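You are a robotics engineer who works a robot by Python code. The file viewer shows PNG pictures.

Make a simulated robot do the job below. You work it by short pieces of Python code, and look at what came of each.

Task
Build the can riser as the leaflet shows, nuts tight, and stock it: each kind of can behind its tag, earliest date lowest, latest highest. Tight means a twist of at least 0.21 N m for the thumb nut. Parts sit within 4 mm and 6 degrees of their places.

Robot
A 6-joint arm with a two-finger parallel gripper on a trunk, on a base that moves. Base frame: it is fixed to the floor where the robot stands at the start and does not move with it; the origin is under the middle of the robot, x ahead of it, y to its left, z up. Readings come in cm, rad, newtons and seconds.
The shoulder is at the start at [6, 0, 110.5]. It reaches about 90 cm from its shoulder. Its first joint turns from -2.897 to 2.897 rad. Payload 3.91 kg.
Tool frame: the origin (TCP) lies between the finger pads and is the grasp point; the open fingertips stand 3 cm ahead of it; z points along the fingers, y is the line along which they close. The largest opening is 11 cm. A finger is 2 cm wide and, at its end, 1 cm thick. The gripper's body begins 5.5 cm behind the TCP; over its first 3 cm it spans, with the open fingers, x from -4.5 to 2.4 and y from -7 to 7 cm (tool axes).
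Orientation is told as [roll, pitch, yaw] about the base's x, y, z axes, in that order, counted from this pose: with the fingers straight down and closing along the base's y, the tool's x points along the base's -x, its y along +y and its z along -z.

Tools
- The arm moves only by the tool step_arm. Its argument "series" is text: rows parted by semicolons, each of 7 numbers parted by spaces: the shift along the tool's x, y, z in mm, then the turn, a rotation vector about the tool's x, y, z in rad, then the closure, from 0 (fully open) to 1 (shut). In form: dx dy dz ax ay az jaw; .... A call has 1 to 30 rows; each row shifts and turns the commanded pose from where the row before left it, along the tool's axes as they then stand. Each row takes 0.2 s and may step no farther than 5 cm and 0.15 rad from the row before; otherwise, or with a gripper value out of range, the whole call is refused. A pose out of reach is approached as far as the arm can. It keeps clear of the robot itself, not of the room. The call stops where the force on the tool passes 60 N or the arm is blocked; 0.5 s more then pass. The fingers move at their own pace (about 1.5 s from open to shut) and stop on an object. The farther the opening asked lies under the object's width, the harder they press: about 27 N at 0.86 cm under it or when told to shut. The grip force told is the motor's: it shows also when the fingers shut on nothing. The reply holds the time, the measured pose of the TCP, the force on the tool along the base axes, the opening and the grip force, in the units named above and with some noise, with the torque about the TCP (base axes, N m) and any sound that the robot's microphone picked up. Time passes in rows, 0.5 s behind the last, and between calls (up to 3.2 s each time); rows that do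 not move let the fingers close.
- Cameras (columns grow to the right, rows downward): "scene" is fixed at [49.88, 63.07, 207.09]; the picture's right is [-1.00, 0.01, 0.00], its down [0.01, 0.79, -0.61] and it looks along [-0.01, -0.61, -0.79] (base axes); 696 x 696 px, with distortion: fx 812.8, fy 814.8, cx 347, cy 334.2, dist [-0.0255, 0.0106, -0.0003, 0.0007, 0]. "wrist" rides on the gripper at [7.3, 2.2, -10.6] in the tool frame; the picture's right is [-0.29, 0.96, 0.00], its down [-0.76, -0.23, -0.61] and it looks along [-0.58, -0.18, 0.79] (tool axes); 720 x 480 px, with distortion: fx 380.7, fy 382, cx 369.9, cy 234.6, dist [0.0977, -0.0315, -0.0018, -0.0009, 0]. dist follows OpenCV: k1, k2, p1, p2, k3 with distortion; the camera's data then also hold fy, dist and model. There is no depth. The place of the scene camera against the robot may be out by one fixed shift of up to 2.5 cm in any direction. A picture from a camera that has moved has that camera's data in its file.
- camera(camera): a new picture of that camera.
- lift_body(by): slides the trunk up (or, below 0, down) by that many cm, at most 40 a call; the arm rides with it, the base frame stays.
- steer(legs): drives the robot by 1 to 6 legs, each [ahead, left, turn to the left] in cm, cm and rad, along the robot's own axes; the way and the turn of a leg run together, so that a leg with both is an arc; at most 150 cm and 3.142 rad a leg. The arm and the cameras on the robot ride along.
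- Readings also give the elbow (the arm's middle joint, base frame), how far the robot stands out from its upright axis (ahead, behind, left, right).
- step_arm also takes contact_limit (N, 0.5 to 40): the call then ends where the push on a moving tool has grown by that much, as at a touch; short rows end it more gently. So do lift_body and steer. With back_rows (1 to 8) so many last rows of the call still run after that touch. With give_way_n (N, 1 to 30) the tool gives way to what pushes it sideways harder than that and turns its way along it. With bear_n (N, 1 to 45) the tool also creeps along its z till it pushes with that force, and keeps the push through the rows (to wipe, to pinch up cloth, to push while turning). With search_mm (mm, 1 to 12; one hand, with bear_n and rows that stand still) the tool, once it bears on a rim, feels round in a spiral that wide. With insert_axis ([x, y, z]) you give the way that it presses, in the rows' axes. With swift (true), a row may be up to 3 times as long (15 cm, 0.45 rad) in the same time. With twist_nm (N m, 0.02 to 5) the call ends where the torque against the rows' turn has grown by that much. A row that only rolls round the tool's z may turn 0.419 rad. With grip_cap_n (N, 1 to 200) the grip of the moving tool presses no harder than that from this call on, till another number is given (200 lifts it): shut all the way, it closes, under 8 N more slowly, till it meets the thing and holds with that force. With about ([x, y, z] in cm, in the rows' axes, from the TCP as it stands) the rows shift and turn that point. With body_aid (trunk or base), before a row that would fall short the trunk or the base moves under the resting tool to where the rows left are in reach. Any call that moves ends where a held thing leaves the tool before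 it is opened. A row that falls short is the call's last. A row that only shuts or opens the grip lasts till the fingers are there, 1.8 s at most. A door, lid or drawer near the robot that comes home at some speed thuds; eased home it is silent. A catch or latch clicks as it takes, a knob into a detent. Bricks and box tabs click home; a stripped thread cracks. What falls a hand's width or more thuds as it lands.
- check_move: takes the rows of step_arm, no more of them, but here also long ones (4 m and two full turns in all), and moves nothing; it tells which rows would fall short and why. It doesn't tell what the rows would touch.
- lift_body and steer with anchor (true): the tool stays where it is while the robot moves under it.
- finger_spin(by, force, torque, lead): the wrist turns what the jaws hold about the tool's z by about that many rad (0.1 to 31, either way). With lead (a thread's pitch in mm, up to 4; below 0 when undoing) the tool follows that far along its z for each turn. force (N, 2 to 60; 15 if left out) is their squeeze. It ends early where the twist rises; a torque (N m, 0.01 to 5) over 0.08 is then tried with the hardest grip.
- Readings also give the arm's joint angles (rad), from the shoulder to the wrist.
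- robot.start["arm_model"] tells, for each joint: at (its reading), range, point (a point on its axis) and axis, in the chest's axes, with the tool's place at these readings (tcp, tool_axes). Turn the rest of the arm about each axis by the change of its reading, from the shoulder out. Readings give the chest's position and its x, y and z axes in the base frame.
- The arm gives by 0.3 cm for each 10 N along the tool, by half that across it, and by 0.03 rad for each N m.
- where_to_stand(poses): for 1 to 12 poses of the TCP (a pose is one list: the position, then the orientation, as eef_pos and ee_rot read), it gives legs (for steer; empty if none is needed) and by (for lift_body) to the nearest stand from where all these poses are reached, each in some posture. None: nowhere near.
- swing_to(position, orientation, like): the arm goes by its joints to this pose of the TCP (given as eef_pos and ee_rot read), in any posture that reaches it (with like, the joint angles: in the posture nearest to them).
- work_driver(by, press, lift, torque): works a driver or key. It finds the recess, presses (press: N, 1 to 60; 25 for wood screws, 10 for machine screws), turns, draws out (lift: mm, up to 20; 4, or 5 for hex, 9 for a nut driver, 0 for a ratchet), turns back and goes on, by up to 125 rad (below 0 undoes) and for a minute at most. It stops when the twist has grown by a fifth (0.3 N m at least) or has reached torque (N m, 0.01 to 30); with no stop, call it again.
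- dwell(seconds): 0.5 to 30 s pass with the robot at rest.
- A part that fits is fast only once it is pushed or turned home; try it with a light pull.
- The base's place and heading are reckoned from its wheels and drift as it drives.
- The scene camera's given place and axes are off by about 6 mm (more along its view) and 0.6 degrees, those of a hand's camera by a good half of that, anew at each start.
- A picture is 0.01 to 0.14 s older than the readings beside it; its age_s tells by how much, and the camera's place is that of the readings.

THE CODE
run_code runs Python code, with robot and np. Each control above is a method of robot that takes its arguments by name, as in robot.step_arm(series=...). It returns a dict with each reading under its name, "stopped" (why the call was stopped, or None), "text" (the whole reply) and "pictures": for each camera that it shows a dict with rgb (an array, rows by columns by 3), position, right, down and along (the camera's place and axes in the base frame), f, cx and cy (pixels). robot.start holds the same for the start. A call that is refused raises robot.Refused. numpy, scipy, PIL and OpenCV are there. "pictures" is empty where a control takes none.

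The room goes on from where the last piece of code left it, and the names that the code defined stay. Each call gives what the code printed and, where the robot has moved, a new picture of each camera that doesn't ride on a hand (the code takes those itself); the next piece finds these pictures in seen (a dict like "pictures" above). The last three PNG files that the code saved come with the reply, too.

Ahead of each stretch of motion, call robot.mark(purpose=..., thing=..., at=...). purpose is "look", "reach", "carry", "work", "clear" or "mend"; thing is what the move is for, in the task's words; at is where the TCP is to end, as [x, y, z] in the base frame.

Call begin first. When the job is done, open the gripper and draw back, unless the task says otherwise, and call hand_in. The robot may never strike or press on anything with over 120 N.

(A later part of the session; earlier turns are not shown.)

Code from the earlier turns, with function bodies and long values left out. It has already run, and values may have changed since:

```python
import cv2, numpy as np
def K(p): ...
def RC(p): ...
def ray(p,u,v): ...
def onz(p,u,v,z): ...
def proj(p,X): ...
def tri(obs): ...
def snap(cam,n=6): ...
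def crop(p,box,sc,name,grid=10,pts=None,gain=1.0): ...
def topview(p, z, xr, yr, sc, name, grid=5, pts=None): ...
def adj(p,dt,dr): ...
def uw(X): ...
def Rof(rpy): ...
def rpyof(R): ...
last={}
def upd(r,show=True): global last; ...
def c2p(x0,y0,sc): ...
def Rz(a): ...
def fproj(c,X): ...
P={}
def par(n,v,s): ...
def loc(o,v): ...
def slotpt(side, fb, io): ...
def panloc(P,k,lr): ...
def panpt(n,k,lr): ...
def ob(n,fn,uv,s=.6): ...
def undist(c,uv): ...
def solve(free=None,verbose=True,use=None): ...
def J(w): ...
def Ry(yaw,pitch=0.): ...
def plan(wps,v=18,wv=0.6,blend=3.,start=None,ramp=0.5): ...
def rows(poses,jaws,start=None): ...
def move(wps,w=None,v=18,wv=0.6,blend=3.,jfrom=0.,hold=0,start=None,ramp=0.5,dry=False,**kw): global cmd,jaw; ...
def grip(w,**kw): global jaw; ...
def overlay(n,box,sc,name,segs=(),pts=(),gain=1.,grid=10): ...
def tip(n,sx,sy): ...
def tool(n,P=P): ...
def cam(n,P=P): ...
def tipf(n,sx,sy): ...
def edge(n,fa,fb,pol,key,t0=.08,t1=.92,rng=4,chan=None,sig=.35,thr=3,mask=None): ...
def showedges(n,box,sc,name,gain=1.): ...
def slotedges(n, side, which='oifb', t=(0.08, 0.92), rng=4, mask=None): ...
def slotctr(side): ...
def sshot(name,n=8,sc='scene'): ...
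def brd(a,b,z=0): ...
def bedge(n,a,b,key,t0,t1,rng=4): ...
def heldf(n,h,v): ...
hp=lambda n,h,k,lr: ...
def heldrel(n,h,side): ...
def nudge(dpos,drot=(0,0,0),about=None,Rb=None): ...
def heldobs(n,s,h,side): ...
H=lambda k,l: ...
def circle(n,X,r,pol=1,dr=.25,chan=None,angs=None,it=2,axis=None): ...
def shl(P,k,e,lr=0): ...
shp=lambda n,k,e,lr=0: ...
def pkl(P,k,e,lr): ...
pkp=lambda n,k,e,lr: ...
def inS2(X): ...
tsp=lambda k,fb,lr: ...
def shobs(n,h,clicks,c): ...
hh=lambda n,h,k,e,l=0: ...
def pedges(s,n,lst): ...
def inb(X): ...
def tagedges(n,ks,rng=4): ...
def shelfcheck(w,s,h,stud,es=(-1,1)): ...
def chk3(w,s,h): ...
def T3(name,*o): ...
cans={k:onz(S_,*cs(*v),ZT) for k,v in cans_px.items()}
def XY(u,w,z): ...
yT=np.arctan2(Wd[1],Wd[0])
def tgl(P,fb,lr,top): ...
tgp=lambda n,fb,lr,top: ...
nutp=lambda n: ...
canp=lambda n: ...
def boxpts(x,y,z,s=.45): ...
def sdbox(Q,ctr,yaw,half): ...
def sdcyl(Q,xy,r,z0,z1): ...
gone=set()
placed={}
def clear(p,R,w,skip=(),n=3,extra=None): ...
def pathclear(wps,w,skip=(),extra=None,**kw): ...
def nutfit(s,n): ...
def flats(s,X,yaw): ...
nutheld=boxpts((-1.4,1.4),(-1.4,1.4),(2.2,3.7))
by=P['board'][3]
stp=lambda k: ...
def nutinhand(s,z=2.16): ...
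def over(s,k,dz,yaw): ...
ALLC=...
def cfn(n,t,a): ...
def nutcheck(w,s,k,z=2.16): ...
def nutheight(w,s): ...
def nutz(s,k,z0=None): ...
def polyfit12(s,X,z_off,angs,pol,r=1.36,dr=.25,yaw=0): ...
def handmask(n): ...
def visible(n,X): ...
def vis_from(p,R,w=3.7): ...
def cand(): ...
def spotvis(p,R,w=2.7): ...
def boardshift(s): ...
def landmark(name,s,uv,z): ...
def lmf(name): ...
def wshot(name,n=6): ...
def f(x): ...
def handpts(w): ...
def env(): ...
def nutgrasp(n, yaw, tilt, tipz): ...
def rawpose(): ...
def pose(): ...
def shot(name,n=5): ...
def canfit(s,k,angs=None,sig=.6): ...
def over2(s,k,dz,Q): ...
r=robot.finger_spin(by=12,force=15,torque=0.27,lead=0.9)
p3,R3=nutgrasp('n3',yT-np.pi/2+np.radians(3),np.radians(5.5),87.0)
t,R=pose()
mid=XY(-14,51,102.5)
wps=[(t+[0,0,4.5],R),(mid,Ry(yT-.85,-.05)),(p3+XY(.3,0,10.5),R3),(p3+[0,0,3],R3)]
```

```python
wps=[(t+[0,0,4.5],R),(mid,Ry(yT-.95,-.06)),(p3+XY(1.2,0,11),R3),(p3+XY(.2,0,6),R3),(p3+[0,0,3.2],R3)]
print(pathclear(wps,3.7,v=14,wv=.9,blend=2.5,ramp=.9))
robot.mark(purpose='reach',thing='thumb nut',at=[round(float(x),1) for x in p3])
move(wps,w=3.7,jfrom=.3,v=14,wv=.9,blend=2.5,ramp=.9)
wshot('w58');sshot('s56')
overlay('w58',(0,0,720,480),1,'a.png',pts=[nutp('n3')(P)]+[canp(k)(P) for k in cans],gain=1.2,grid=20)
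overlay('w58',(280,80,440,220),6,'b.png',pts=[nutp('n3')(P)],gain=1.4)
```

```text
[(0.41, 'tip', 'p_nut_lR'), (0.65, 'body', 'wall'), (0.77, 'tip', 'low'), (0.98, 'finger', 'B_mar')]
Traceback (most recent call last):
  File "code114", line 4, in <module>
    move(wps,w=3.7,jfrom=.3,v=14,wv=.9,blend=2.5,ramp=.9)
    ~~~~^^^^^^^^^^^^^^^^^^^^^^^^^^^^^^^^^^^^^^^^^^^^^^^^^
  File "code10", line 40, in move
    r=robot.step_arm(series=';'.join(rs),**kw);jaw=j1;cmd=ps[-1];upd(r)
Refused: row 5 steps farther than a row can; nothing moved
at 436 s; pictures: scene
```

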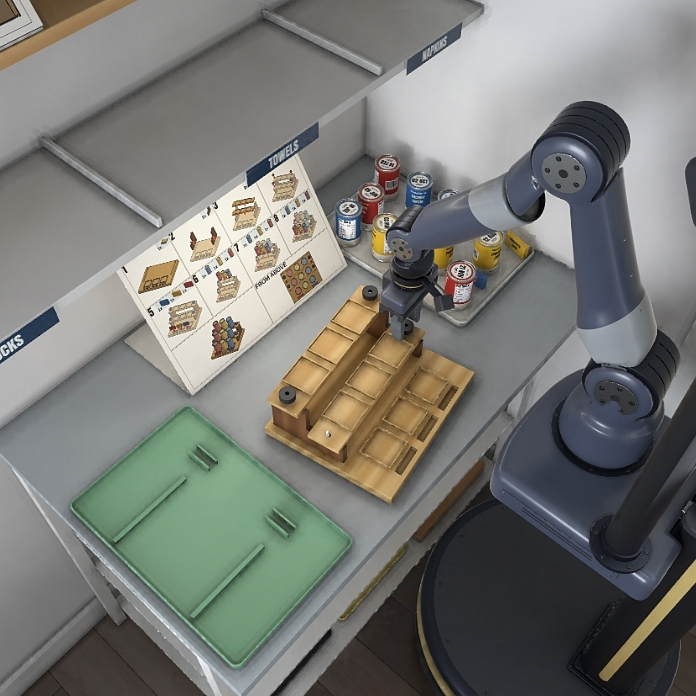

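```python
move(wps,w=3.7,jfrom=.3,v=14,wv=.7,blend=2.5,ramp=.9)
wshot('w58');sshot('s56')
overlay('w58',(0,0,720,480),1,'a.png',pts=[nutp('n3')(P)]+[canp(k)(P) for k in cans],gain=1.2,grid=20)
overlay('w58',(280,80,440,220),6,'b.png',pts=[nutp('n3')(P)],gain=1.4)
```

```text
t 440.2 pos [23.15, -58.18, 93.17] rot [0.003, -0.094, -2.226] F [0.4, 0.3, -0.4] T [0.02, -0.03, -0.02] w 3.65 g 0.0 stop None
  err [-0.09 -0.05 -0.07] [-0.    -0.004  0.002] q [0.553, 0.89, 0.0, 1.306, -0.096, 0.892, 1.021] trunk [-54.5, 4.5]
   ["joints allow a turn about the tool's z of: [1.92, -4.014]"]
at 440 s; pictures: scene, a.png, b.png
```

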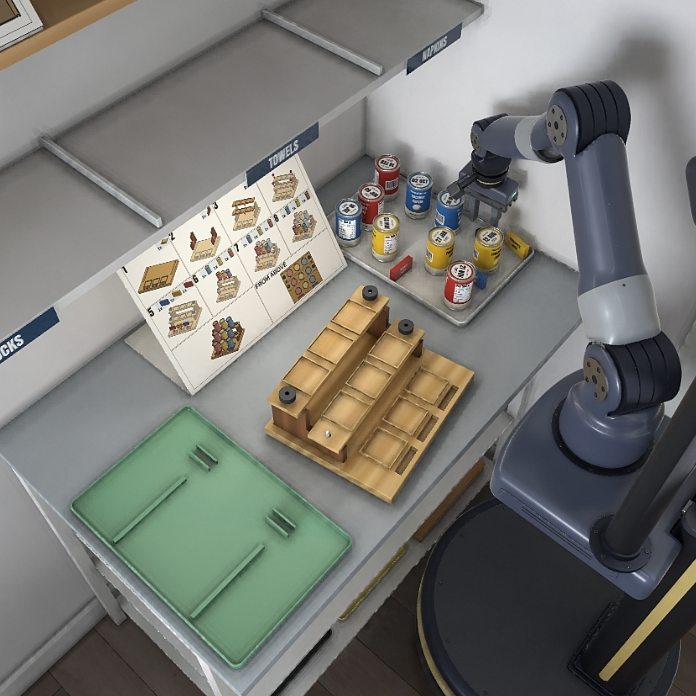

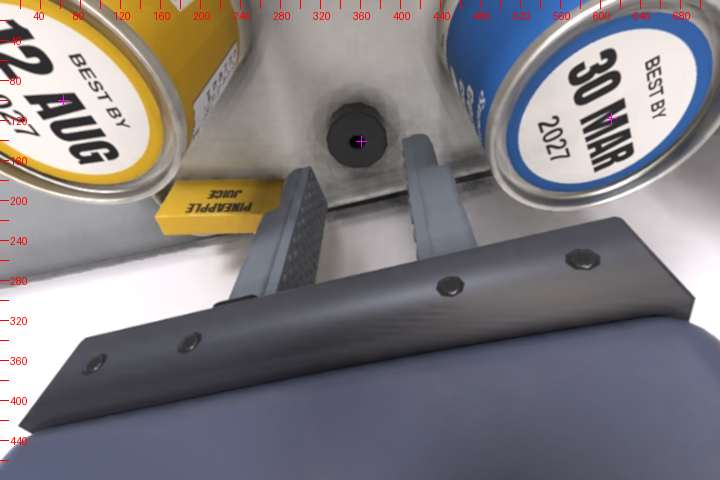

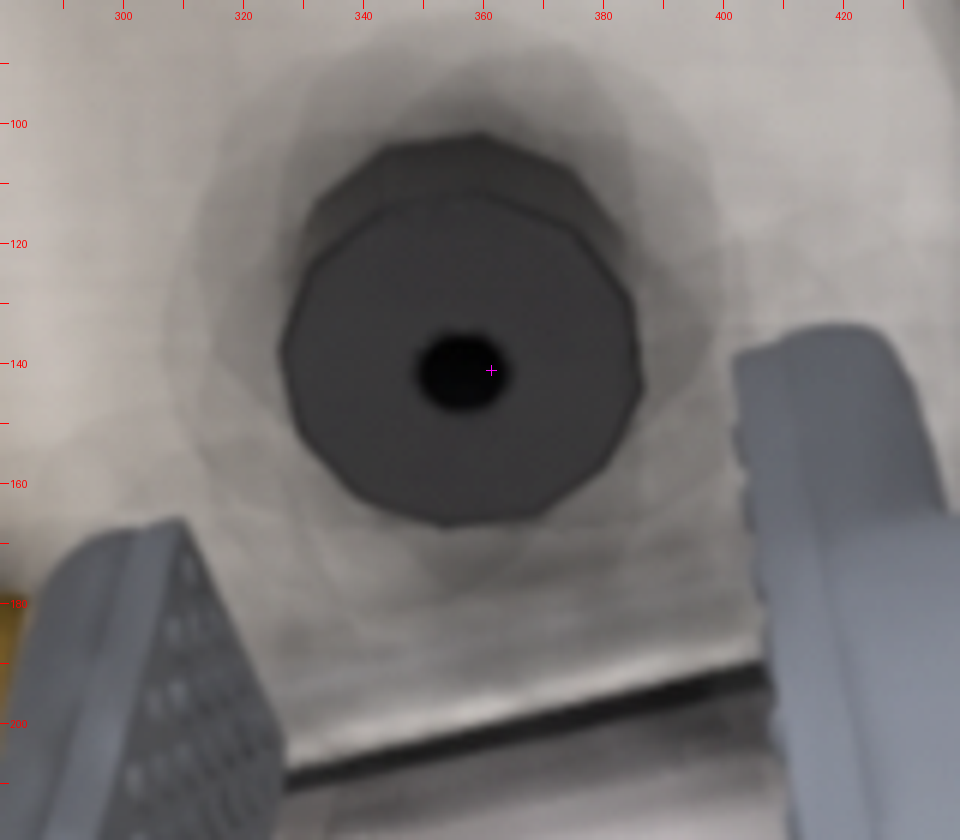

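```python
X,r_,e=circle('w58',nutp('n3')(P)+XY(0,-.2,0),.34,pol=1,dr=.25,it=3);print(X-nutp('n3')(P),r_,e)
ob('w58',nutp('n3'),fproj(cam('w58'),X)[0],.4)
canfit('w58','B_mar',sig=3)
solve(free=['n_w58'],use=['w58'])
t,R=tool('w58');print(t-p3)
tgt=p3-P['n_w58'][:3]
move([(tgt+[0,0,1.8],R3),(tgt,R3)],v=2.5,contact_limit=3,ramp=.2,blend=.6)
if last['stopped'] is None: grip(0)
wshot('w59');sshot('s57')
print([nutinhand('w59',z) for z in (2.1,2.2,2.3)])
crop(cam('w59'),(0,0,720,480),1,'a.png',grid=0)
```

```text
[-0.148  0.163  0.   ] 0.33181975064275987 0.009024228350990905
B_mar [-0.13  0.22  0.  ] 1.902 0.0
n_w58 [0.1437, -0.161, 0.0053, -0.0001, -0.0004, -0.0002] +- [0.038 0.034 0.079 0.002 0.002 0.002]
{'w58': 0.84}
[ 0.058 -0.21   3.137]
t 442.5 pos [23.14, -58.05, 89.97] rot [0.003, -0.094, -2.226] F [0.5, -0.3, 0.0] T [0.01, 0.01, -0.02] w 3.65 g 0.0 stop None
  err [ 0.05 -0.08 -0.06] [-0.    -0.004  0.002] q [0.553, 0.946, 0.0, 1.321, -0.103, 0.82, 1.03] trunk [-54.5, 4.5]
   ["joints allow a turn about the tool's z of: [1.92, -4.014]"]
t 443.2 pos [23.08, -57.99, 90.03] rot [-0.004, -0.095, -2.231] F [0.5, 1.5, -0.4] T [0.02, 0.0, 0.0] w 2.54 g 27.2 stop None
[(array([-0.089, -0.017,  2.109]), np.float64(0.3239214230515254), 0.010838715834809857), (array([-0.148, -0.039,  2.214]), np.float64(0.3269420766544291), 0.011764939541167746), (array([-0.207, -0.06 ,  2.32 ]), np.float64(0.3296353883851036), 0.011706788769804409)]
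at 443 s; pictures: scene, a.png
```

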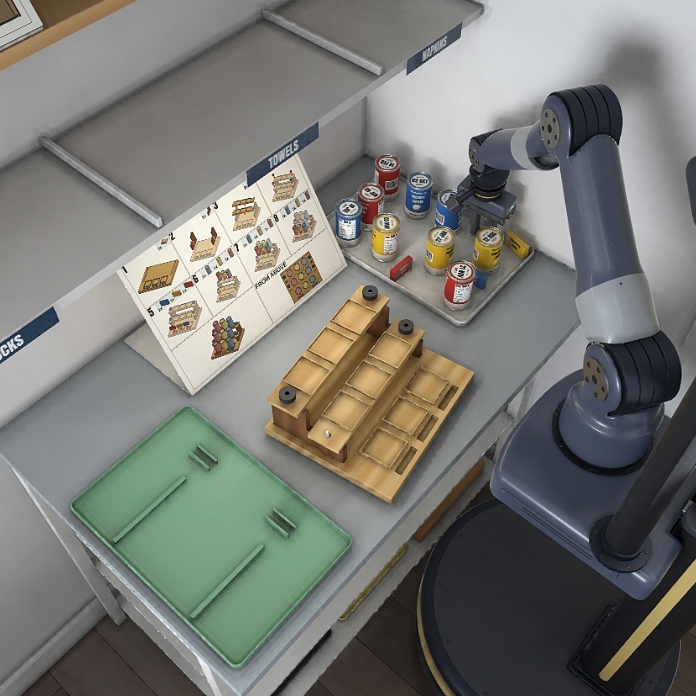

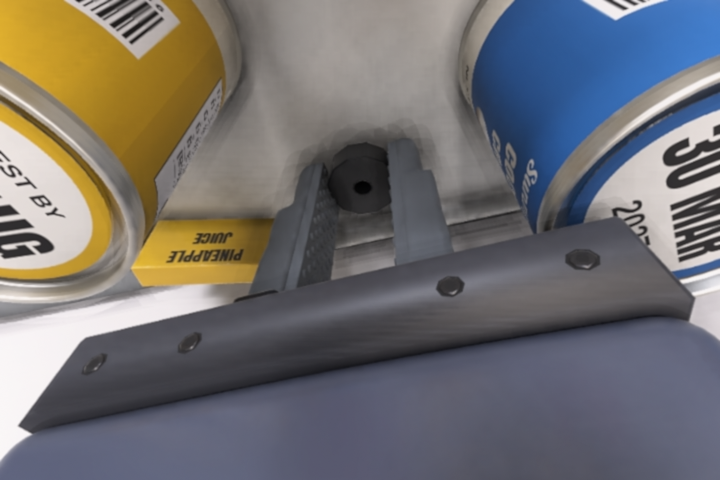

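```python
overlay('w59',(315,125,415,225),8,'a.png',gain=2.2)
gone.add('n3')
t,R=pose();vn0=np.array([-.15,-.03,2.22])
tl=np.radians(5.5);Q=Ry(by,-tl)
hov=stp('lL')(P)+[0,0,4.4+1.5]-Q@vn0
wps=[(t+XY(.1,0,5.5),R),(t+XY(1.5,0,11.5),R),(XY(-10,51,104),Ry(yT-.75,-tl)),(hov+[0,0,2.0]+XY(-3,0,0),Q),(hov,Q)]
print(uw(hov));print(pathclear(wps,2.6,extra=nutheld,v=16,wv=.7,blend=2.5,ramp=.8))
move(wps,v=16,wv=.7,blend=2.5,ramp=.8,dry=True)
```

```text
[ 30.029  44.255 102.022]
[(0.66, 'body', 'wall'), (0.82, 'body', 'B_mar'), (1.38, 'wrist', 'wall'), (3.08, 'held', 'riser1')]
27 rows every row is in reach
at 443 s; pictures: scene, a.png
```

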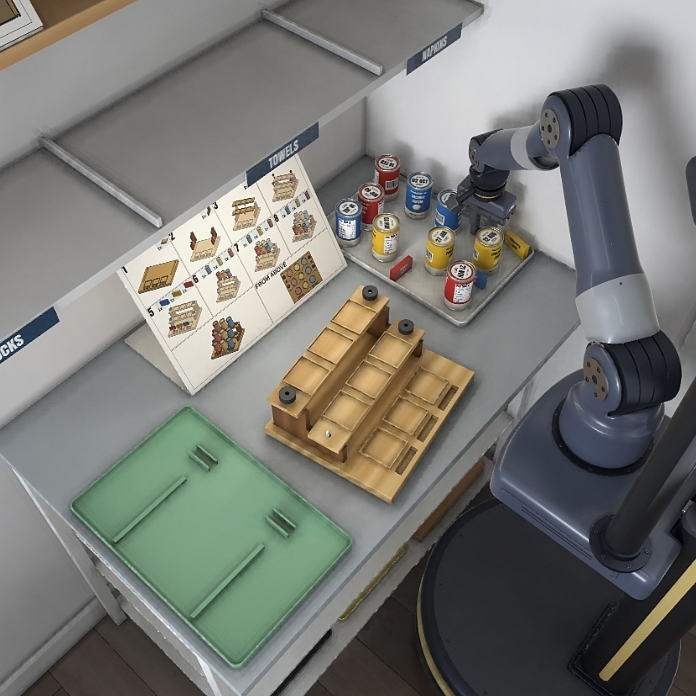

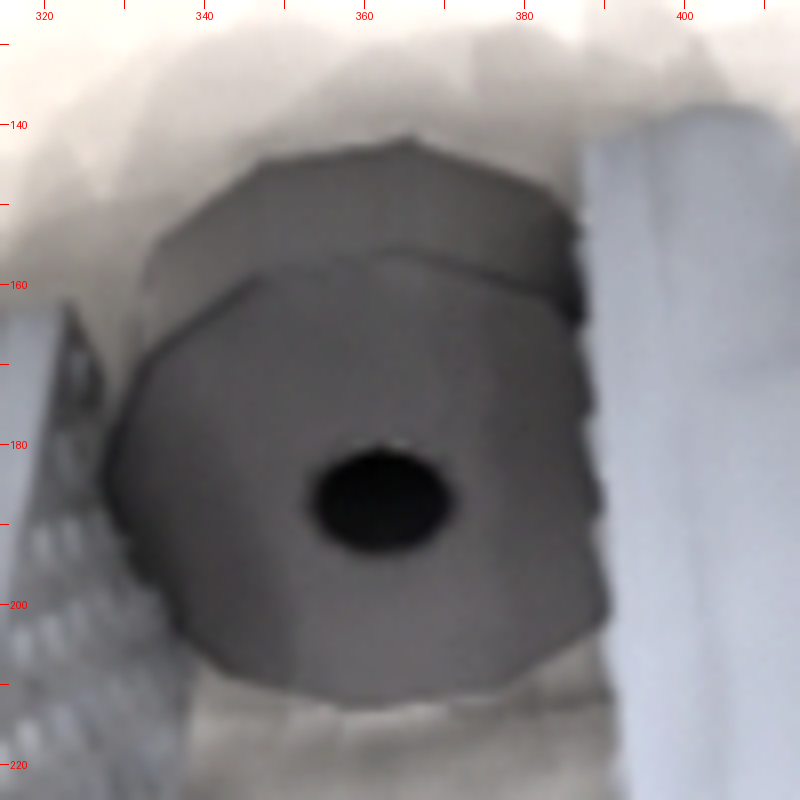

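```python
yL=by+.25;Q=Ry(yL,-tl)
hov=stp('lL')(P)+[0,0,4.2+1.5]-Q@vn0
wps=[(t+XY(.1,0,5.5),R),(t+XY(1.5,0,11.5),R),(XY(-10,51,104),Ry(yT-.7,-tl)),(hov+[0,0,2.0]+XY(-3,0,0),Q),(hov,Q)]
robot.mark(purpose='carry',thing='thumb nut',at=[round(float(x),1) for x in hov])
move(wps,v=16,wv=.7,blend=2.5,ramp=.8)
wshot('w60');sshot('s58')
t,R=tool('w60')
overlay('w60',(100,0,520,260),2,'a.png',pts=[t+R@vn0,stp('lL')(P)]+[cfn(*a)(P) for a in ALLC],gain=1.)
def vis(s):
    for a in ALLC:
        c=cam(s);X=cfn(*a)(P);uv=fproj(c,X)[0]
        if 0<uv[0]<720 and 0<uv[1]<300 and (X-c['position'])@c['along']>.6*np.linalg.norm(X-c['position']): print(a,uv.round(1))
vis('w60')
```

```text
t 449.3 pos [53.35, -6.05, 101.73] rot [-0.005, -0.097, -0.304] F [0.0, -0.8, -0.6] T [-0.01, -0.02, 0.02] w 2.54 g 27.1 stop None
  err [-0.01  0.07 -0.09] [-0.005  0.001  0.001] q [-0.752, 0.545, 0.0, 1.609, -0.047, 0.897, 0.372] trunk [-54.5, 4.5]
   ["joints allow a turn about the tool's z of: [2.618, -3.316]"]
('hiS', 'p', (-1, 1, -1)) [203.8 247.7]
('hiS', 'p', (-1, -1, -1)) [321.9 241.2]
('hiS', 'p', (0, 1, -1)) [ 51.4 256.1]
('hiS', 'p', (0, -1, -1)) [175.5 249.3]
('hiS', 'p', (1, -1, -1)) [ 21.7 257.7]
('loS', 'p', (-1, 1, 1)) [214.4 170.7]
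('loS', 'p', (-1, 1, -1)) [166.3  56.2]
('loS', 'p', (-1, -1, 1)) [320.9 165.1]
('loS', 'p', (-1, -1, -1)) [300.4  50. ]
('loS', 'p', (0, 1, 1)) [ 78.  176.8]
('loS', 'p', (0, -1, 1)) [189.  171.9]
('loS', 'p', (0, -1, -1)) [134.3  57.4]
('loS', 'p', (1, -1, 1)) [ 51.5 178. ]
('hiS', 'c', (-1, -1)) [401.6 229.8]
('loS', 'c', (-1, 1)) [393.1 156.3]
('loS', 'c', (-1, -1)) [391.1  39.6]
at 449 s; pictures: scene, a.png
```

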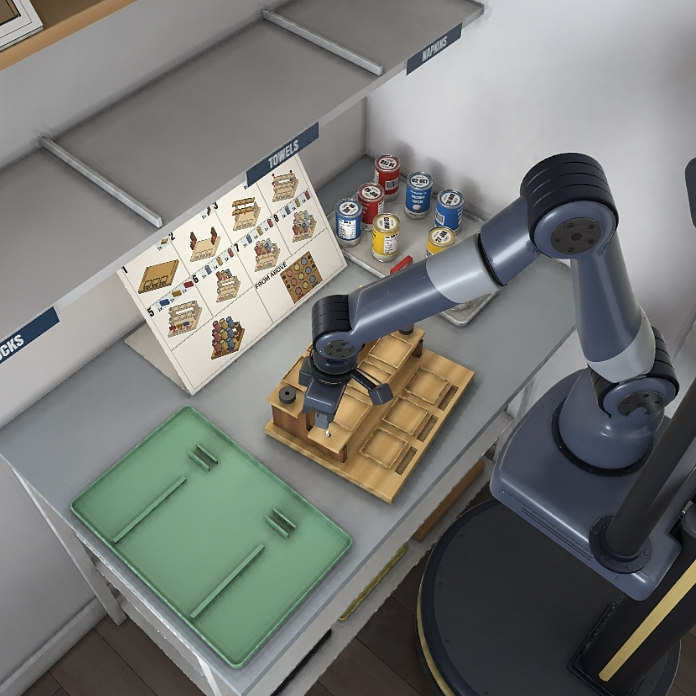

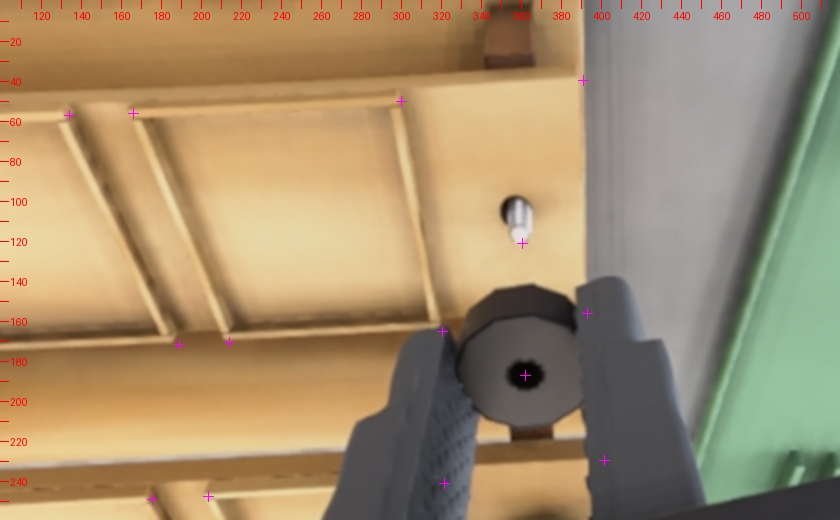

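```python
overlay('w60',(280,25,410,175),7,'a.png',pts=[stp('lL')(P)]+[cfn(*a)(P) for a in ALLC],gain=.9)
overlay('w60',(110,35,240,190),7,'b.png',pts=[cfn(*a)(P) for a in ALLC],gain=.9)
print([nutinhand('w60',z) for z in (2.1,2.2,2.3)])
```

```text
[(array([-0.08 , -0.015,  2.108]), np.float64(0.3576487026683968), 0.01537838821506931), (array([-0.139, -0.035,  2.214]), np.float64(0.35931567022178507), 0.01586493702262698), (array([-0.199, -0.057,  2.32 ]), np.float64(0.3618358019480004), 0.0162383465917575)]
at 449 s; pictures: a.png, b.png
```

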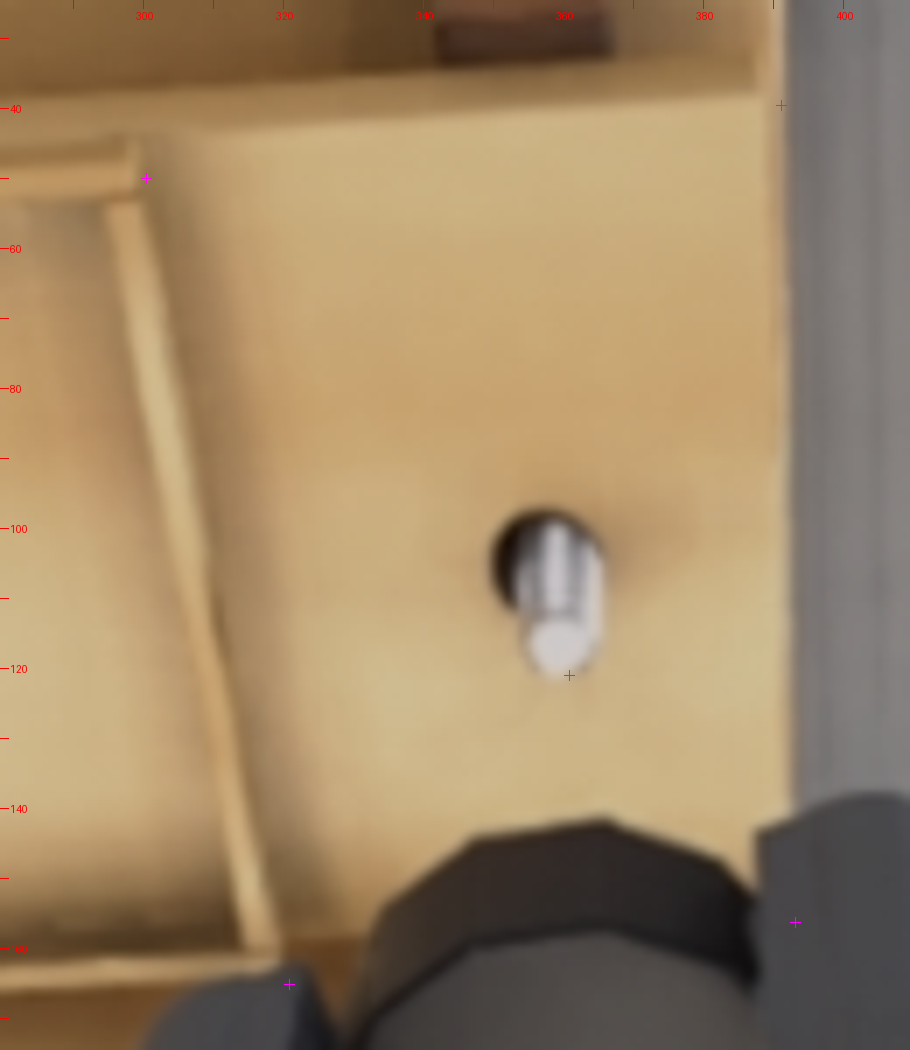

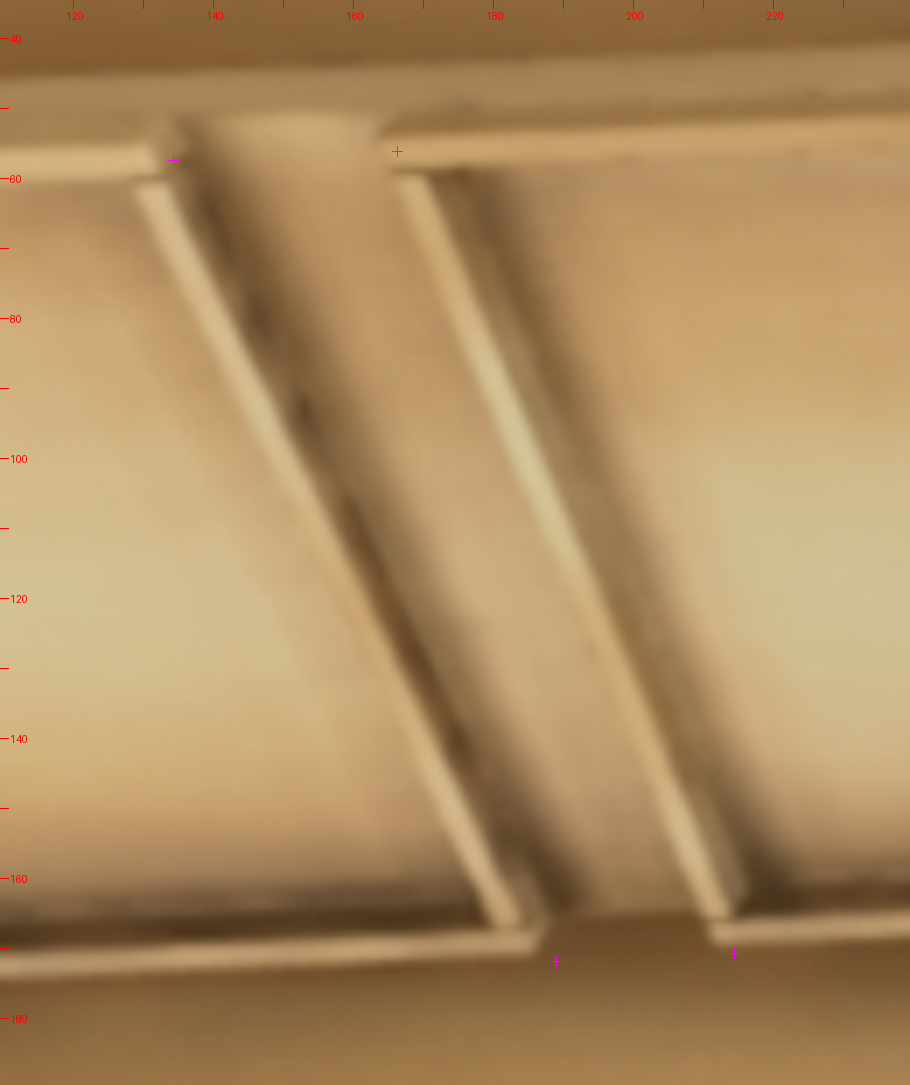

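```python
A=c2p(280,25,7);B=c2p(110,35,7)
ob('w60',shp('loS','c',-1,-1),A(765,92),.8);ob('w60',pkp('loS',-1,-1,-1),A(132,160),.6)
ob('w60',pkp('loS',0,-1,-1),B(150,145),.6);ob('w60',pkp('loS',-1,1,-1),B(378,137),.6)
ob('w60',pkp('loS',0,-1,1),B(536,952),.6);ob('w60',pkp('loS',-1,1,1),B(715,945),.6)
solve(free=['n_w60'],use=['w60'])
X=onz(cam('w60'),*A(557,649),stp('lL')(P)[2]);print('stud shift',Rz(by).T@(X-stp('lL')(P)))
P['stlL']=P['stlL']+.7*(X[:2]-P['stlL'])
vn=nutinhand('w60',2.18)[0];print(vn)
pp,QQ=over2('w60','lL',.35,Q)
robot.mark(purpose='carry',thing='thumb nut',at=[round(float(x),1) for x in pp])
move([(pp,QQ)],v=6,ramp=.4)
wshot('w61');sshot('s59')
t,R=tool('w61')
overlay('w61',(270,50,420,220),6,'a.png',pts=[cfn(*a)(P) for a in ALLC],gain=.9)
overlay('w61',(70,70,220,240),6,'b.png',pts=[cfn(*a)(P) for a in ALLC],gain=.9)
overlay('s59',(295,395,365,465),12,'c.png',pts=[t+R@vn,stp('lL')(P)],gain=1.5)
vis('w61')
```

```text
n_w60 [0.1267, 0.0229, -0.0097, 0.0005, -0.0001, 0.0007] +- [0.022 0.031 0.05  0.002 0.002 0.002]
{'w60': 0.3}
stud shift [-0.115  0.017  0.   ]
[-0.127 -0.032  2.192]
t 450.9 pos [53.08, -6.13, 97.95] rot [0.003, -0.092, -0.303] F [-0.1, 0.4, 0.4] T [0.02, -0.01, 0.02] w 2.54 g 27.2 stop None
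  err [-0.11 -0.03 -0.01] [0.005 0.003 0.003] q [-0.745, 0.613, 0.0, 1.644, -0.04, 0.796, 0.365] trunk [-54.5, 4.5]
   ["joints allow a turn about the tool's z of: [2.618, -3.316]"]
('loS', 'p', (-1, 1, 1)) [197.8 218.1]
('loS', 'p', (-1, 1, -1)) [137.7  97.3]
('loS', 'p', (-1, -1, 1)) [319.5 211.1]
('loS', 'p', (-1, -1, -1)) [295.8  90.1]
('loS', 'p', (0, 1, 1)) [ 40.  226.5]
('loS', 'p', (0, -1, 1)) [168.6 219.6]
('loS', 'p', (0, -1, -1)) [99.5 98.7]
('loS', 'p', (1, -1, 1)) [  9.3 228.2]
('hiS', 'c', (-1, -1)) [412.9 290.1]
('loS', 'c', (-1, 1)) [401.2 200.4]
('loS', 'c', (-1, -1)) [401.3  77.4]
at 451 s; pictures: scene, a.png, b.png, c.png
```

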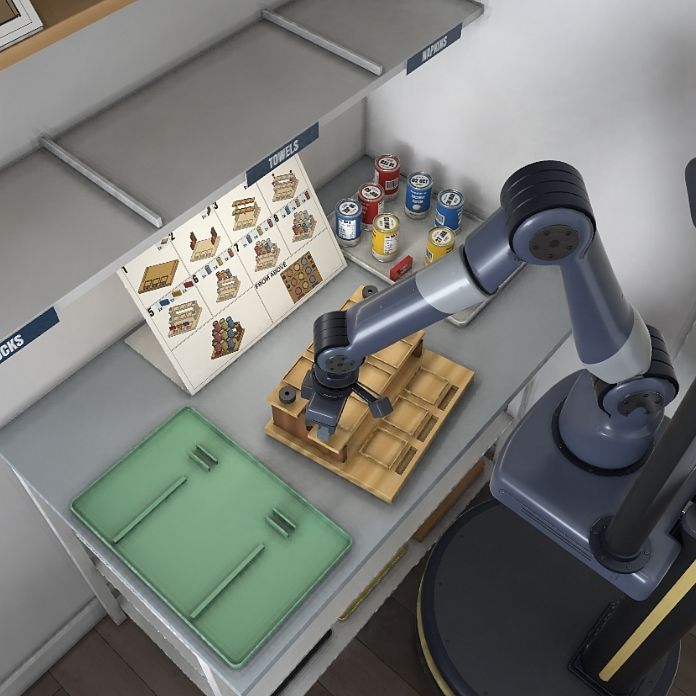

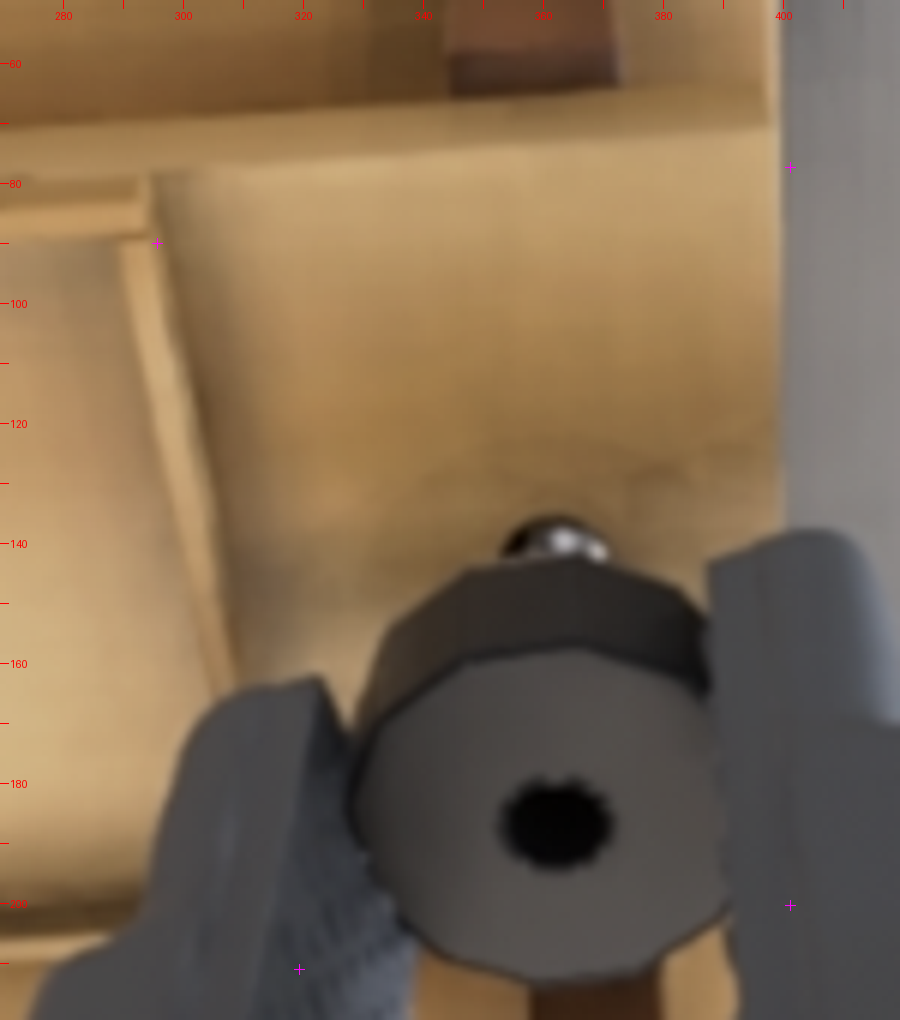

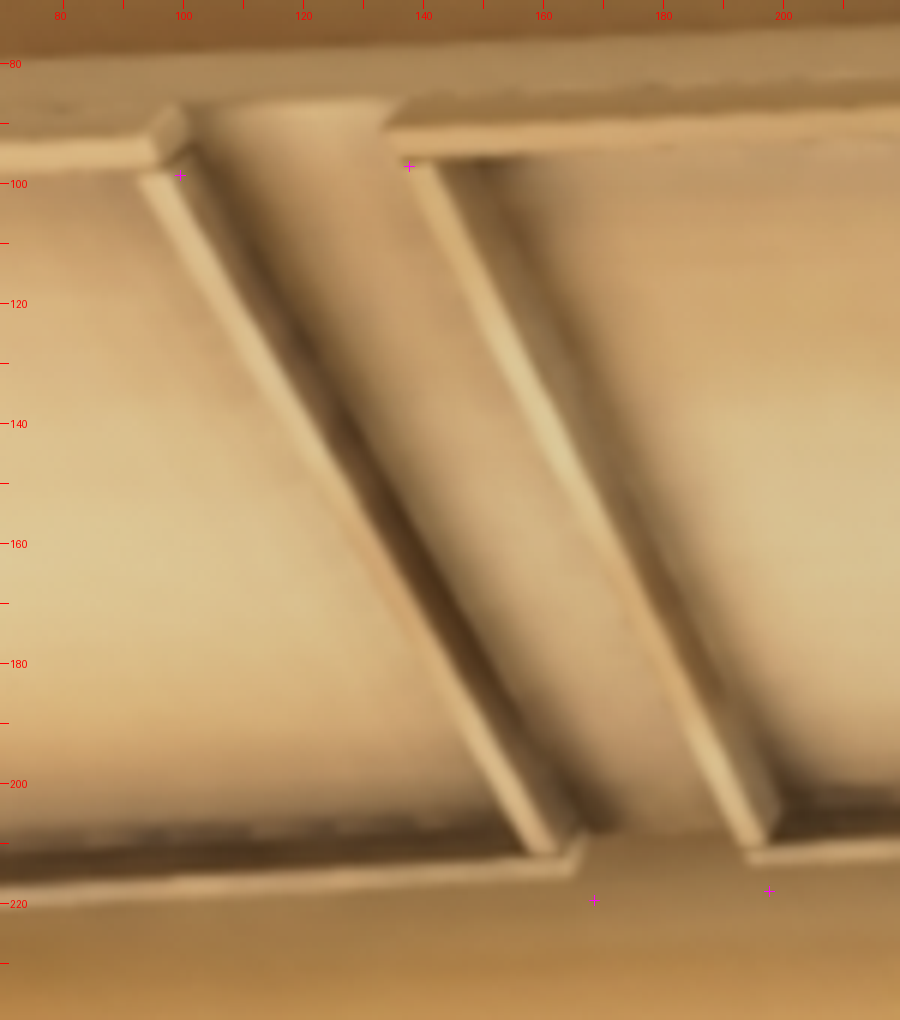

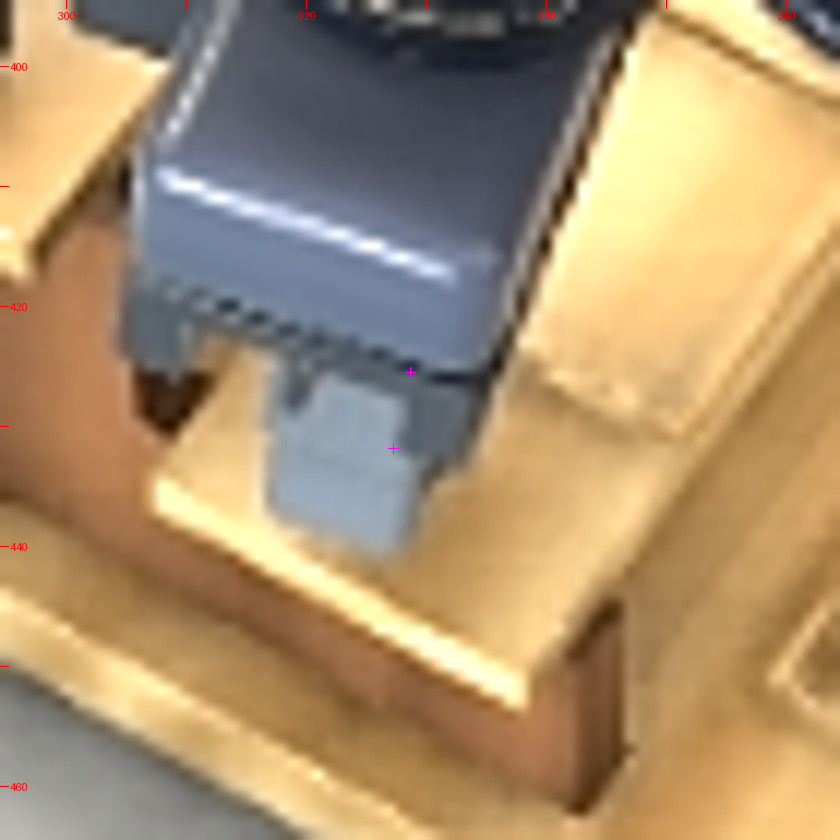

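```python
A=c2p(270,50,6);B=c2p(70,70,6)
ob('w61',shp('loS','c',-1,-1),A(772,126),.8);ob('w61',pkp('loS',-1,-1,-1),A(145,200),.6)
ob('w61',pkp('loS',0,-1,-1),B(150,137),.6);ob('w61',pkp('loS',-1,1,-1),B(383,128),.6)
ob('w61',pkp('loS',0,-1,1),B(575,876),.6);ob('w61',pkp('loS',-1,1,1),B(749,866),.6)
solve(free=['n_w61'],use=['w61'])
t,R=tool('w61')
d=stp('lL')(P)-(t+R@vn-[0,0,1.5]);print('stud minus underside',d,Rz(by).T@d, 'pose now',pose()[0],t)
```

```text
n_w61 [0.2355, -0.0588, 0.0642, 0.0008, -0.0003, -0.0001] +- [0.017 0.028 0.042 0.002 0.002 0.002]
{'w61': 0.47}
stud minus underside [ 0.01   0.102 -0.416] [-0.045  0.092 -0.416] pose now [52.837 -5.96  97.95 ] [53.073 -6.018 98.014]
at 451 s; pictures: none, as the robot has not moved
```

```python
move([nudge([-.045,.07,-.15]),nudge([-.045,.07,-1.15])],v=1.0,blend=.05,ramp=.2,contact_limit=4)
wshot('w62');sshot('s60')
overlay('w62',(270,50,420,220),6,'a.png',pts=[cfn(*a)(P) for a in ALLC],gain=.9)
overlay('w62',(70,80,220,250),6,'b.png',pts=[cfn(*a)(P) for a in ALLC],gain=.9)
```

```text
t 452.9 pos [53.16, -6.05, 97.03] rot [-0.003, -0.095, -0.304] F [0.5, 3.3, -1.4] T [-0.02, -0.01, 0.01] w 2.54 g 27.1 stop stopped in row 7: the force on the tool changed by as much as was asked; the commanded pose now lies on the row's line, as far along as the tool got
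  err [ 0.08 -0.    0.23] [-0.007 -0.001 -0.002] q [-0.75, 0.628, 0.0, 1.653, -0.049, 0.77, 0.377] trunk [-54.5, 4.5]
   ["joints allow a turn about the tool's z of: [2.618, -3.316]", "stopped in row 7: the force on the tool changed by as much as was asked; the commanded pose now lies on the row's line, as far along as the tool got"]
at 453 s; pictures: scene, a.png, b.png
```

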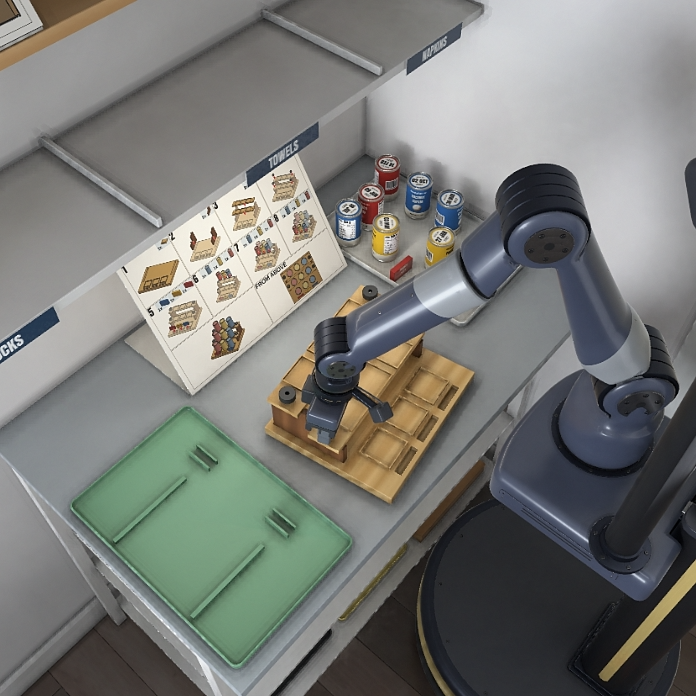

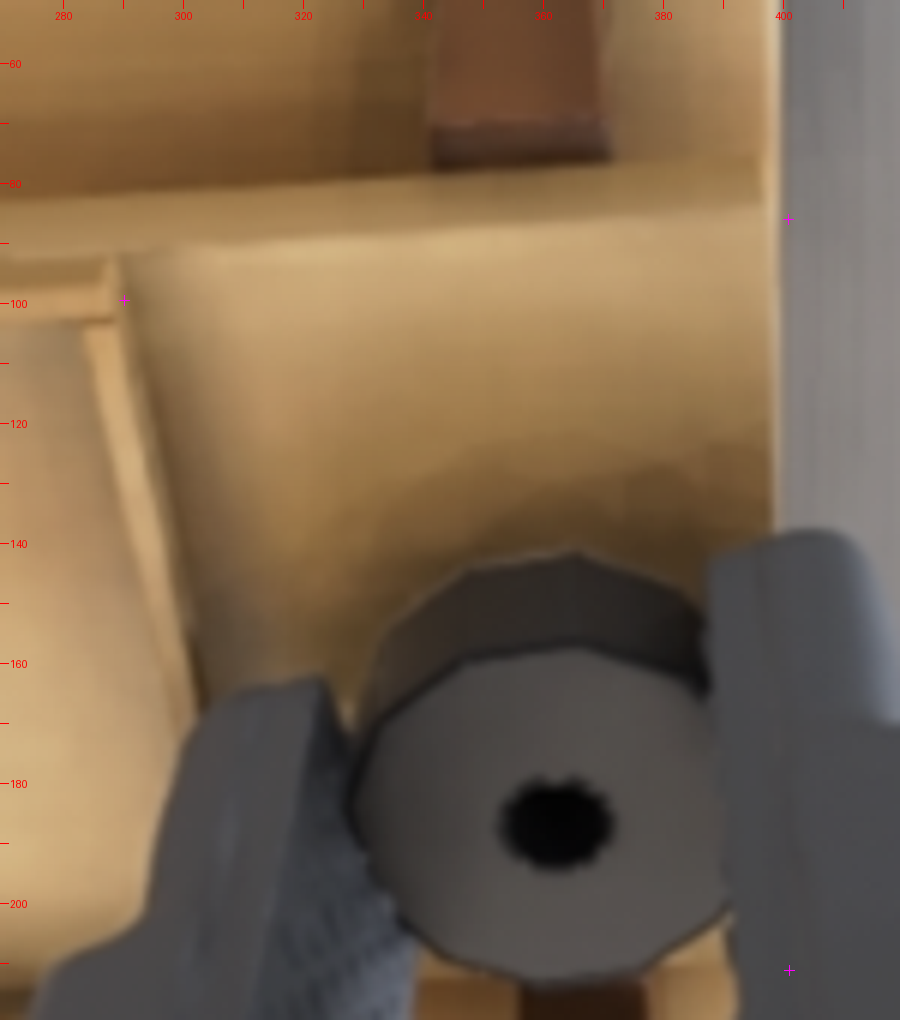

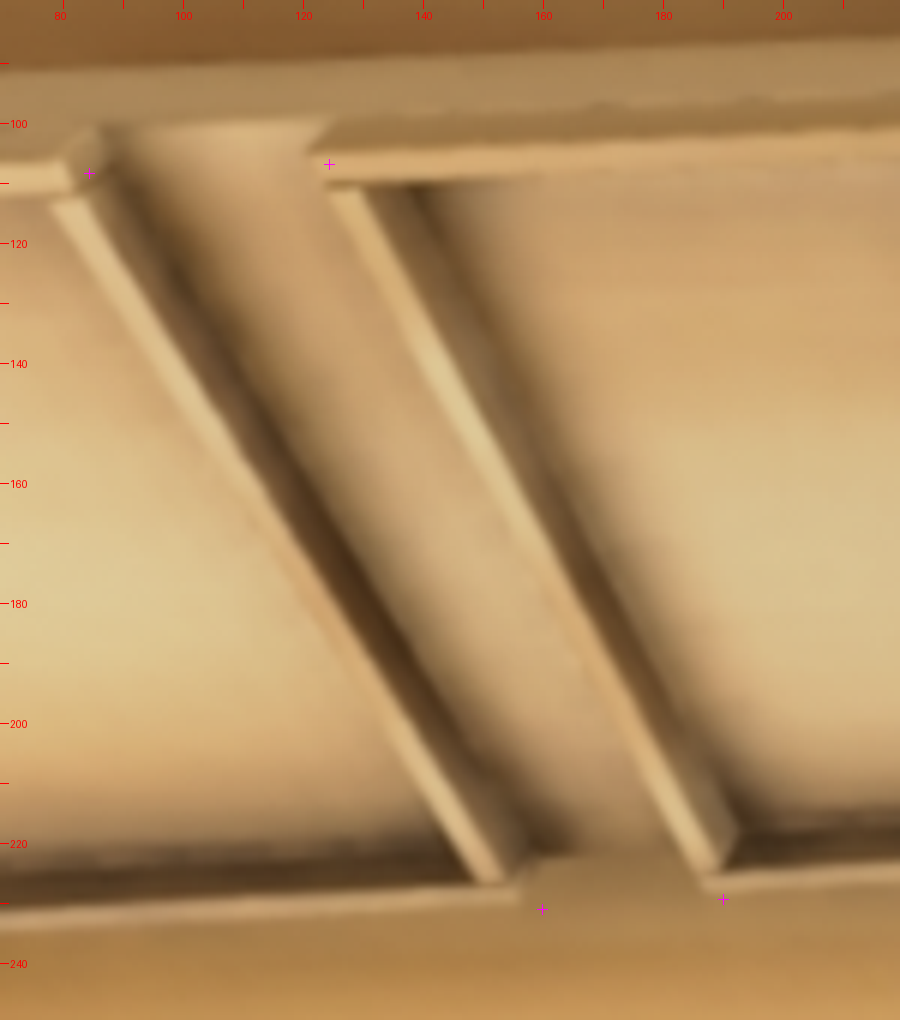

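```python
A=c2p(270,50,6);B=c2p(70,80,6)
ob('w62',shp('loS','c',-1,-1),A(767,203),.8);ob('w62',pkp('loS',-1,-1,-1),A(109,284),.6)
ob('w62',pkp('loS',0,-1,-1),B(60,161),.6);ob('w62',pkp('loS',-1,1,-1),B(305,155),.6)
ob('w62',pkp('loS',0,-1,1),B(520,903),.6);ob('w62',pkp('loS',-1,1,1),B(705,894),.6)
solve(free=['n_w62'],use=['w62'])
t,R=tool('w62')
d=stp('lL')(P)-(t+R@vn-[0,0,1.5]);print('stud minus underside',d,Rz(by).T@d, 'pose now',pose()[0],t,'nut top over shelf',(t+R@vn)[2]-P['loS'][2])
```

```text
n_w62 [0.1313, 0.0315, -0.0112, 0.0011, -0.0004, -0.0003] +- [0.015 0.027 0.038 0.002 0.002 0.002]
{'w62': 0.46}
stud minus underside [ 0.032 -0.054  0.578] [ 0.056 -0.029  0.578] pose now [52.917 -5.88  97.03 ] [53.048 -5.848 97.019] nut top over shelf 2.046987023019909
at 453 s; pictures: none, as the robot has not moved
```

```python
ztop=(t+R@vn)[2]
pv=np.r_[stp('lL')(P)[:2],ztop+2.25]
robot.mark(purpose='work',thing='thumb nut',at=[round(float(x),1) for x in pv])
grip(3.5)
move([(pv-[.17,0,0],Ry(yL))],v=3,wv=.3,ramp=.2)
wshot('w63')
overlay('w63',(270,50,420,240),5,'a.png',pts=[cfn(*a)(P) for a in ALLC],gain=.9)
overlay('w63',(60,80,220,260),5,'b.png',pts=[cfn(*a)(P) for a in ALLC],gain=.9)
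print([nutinhand('w63',z)[0] for z in (2.2,2.3)])
```

```text
t 453.4 pos [53.05, -6.32, 97.14] rot [0.004, -0.094, -0.305] F [1.1, -0.1, -0.9] T [-0.01, -0.02, 0.01] w 3.52 g 0.0 stop None
t 454.5 pos [53.47, -5.84, 97.04] rot [-0.004, -0.002, -0.303] F [0.4, -0.3, 0.4] T [-0.01, 0.01, 0.03] w 3.52 g 0.1 stop None
  err [ 0.01  0.37 -0.06] [-0.004 -0.001  0.002] q [-0.74, 0.674, 0.0, 1.569, -0.005, 0.897, 0.335] trunk [-54.5, 4.5]
   ["joints allow a turn about the tool's z of: [2.618, -3.316]"]
[array([ 0.054, -0.308,  2.201]), array([ 0.001, -0.329,  2.301])]
at 454 s; pictures: scene, a.png, b.png
```

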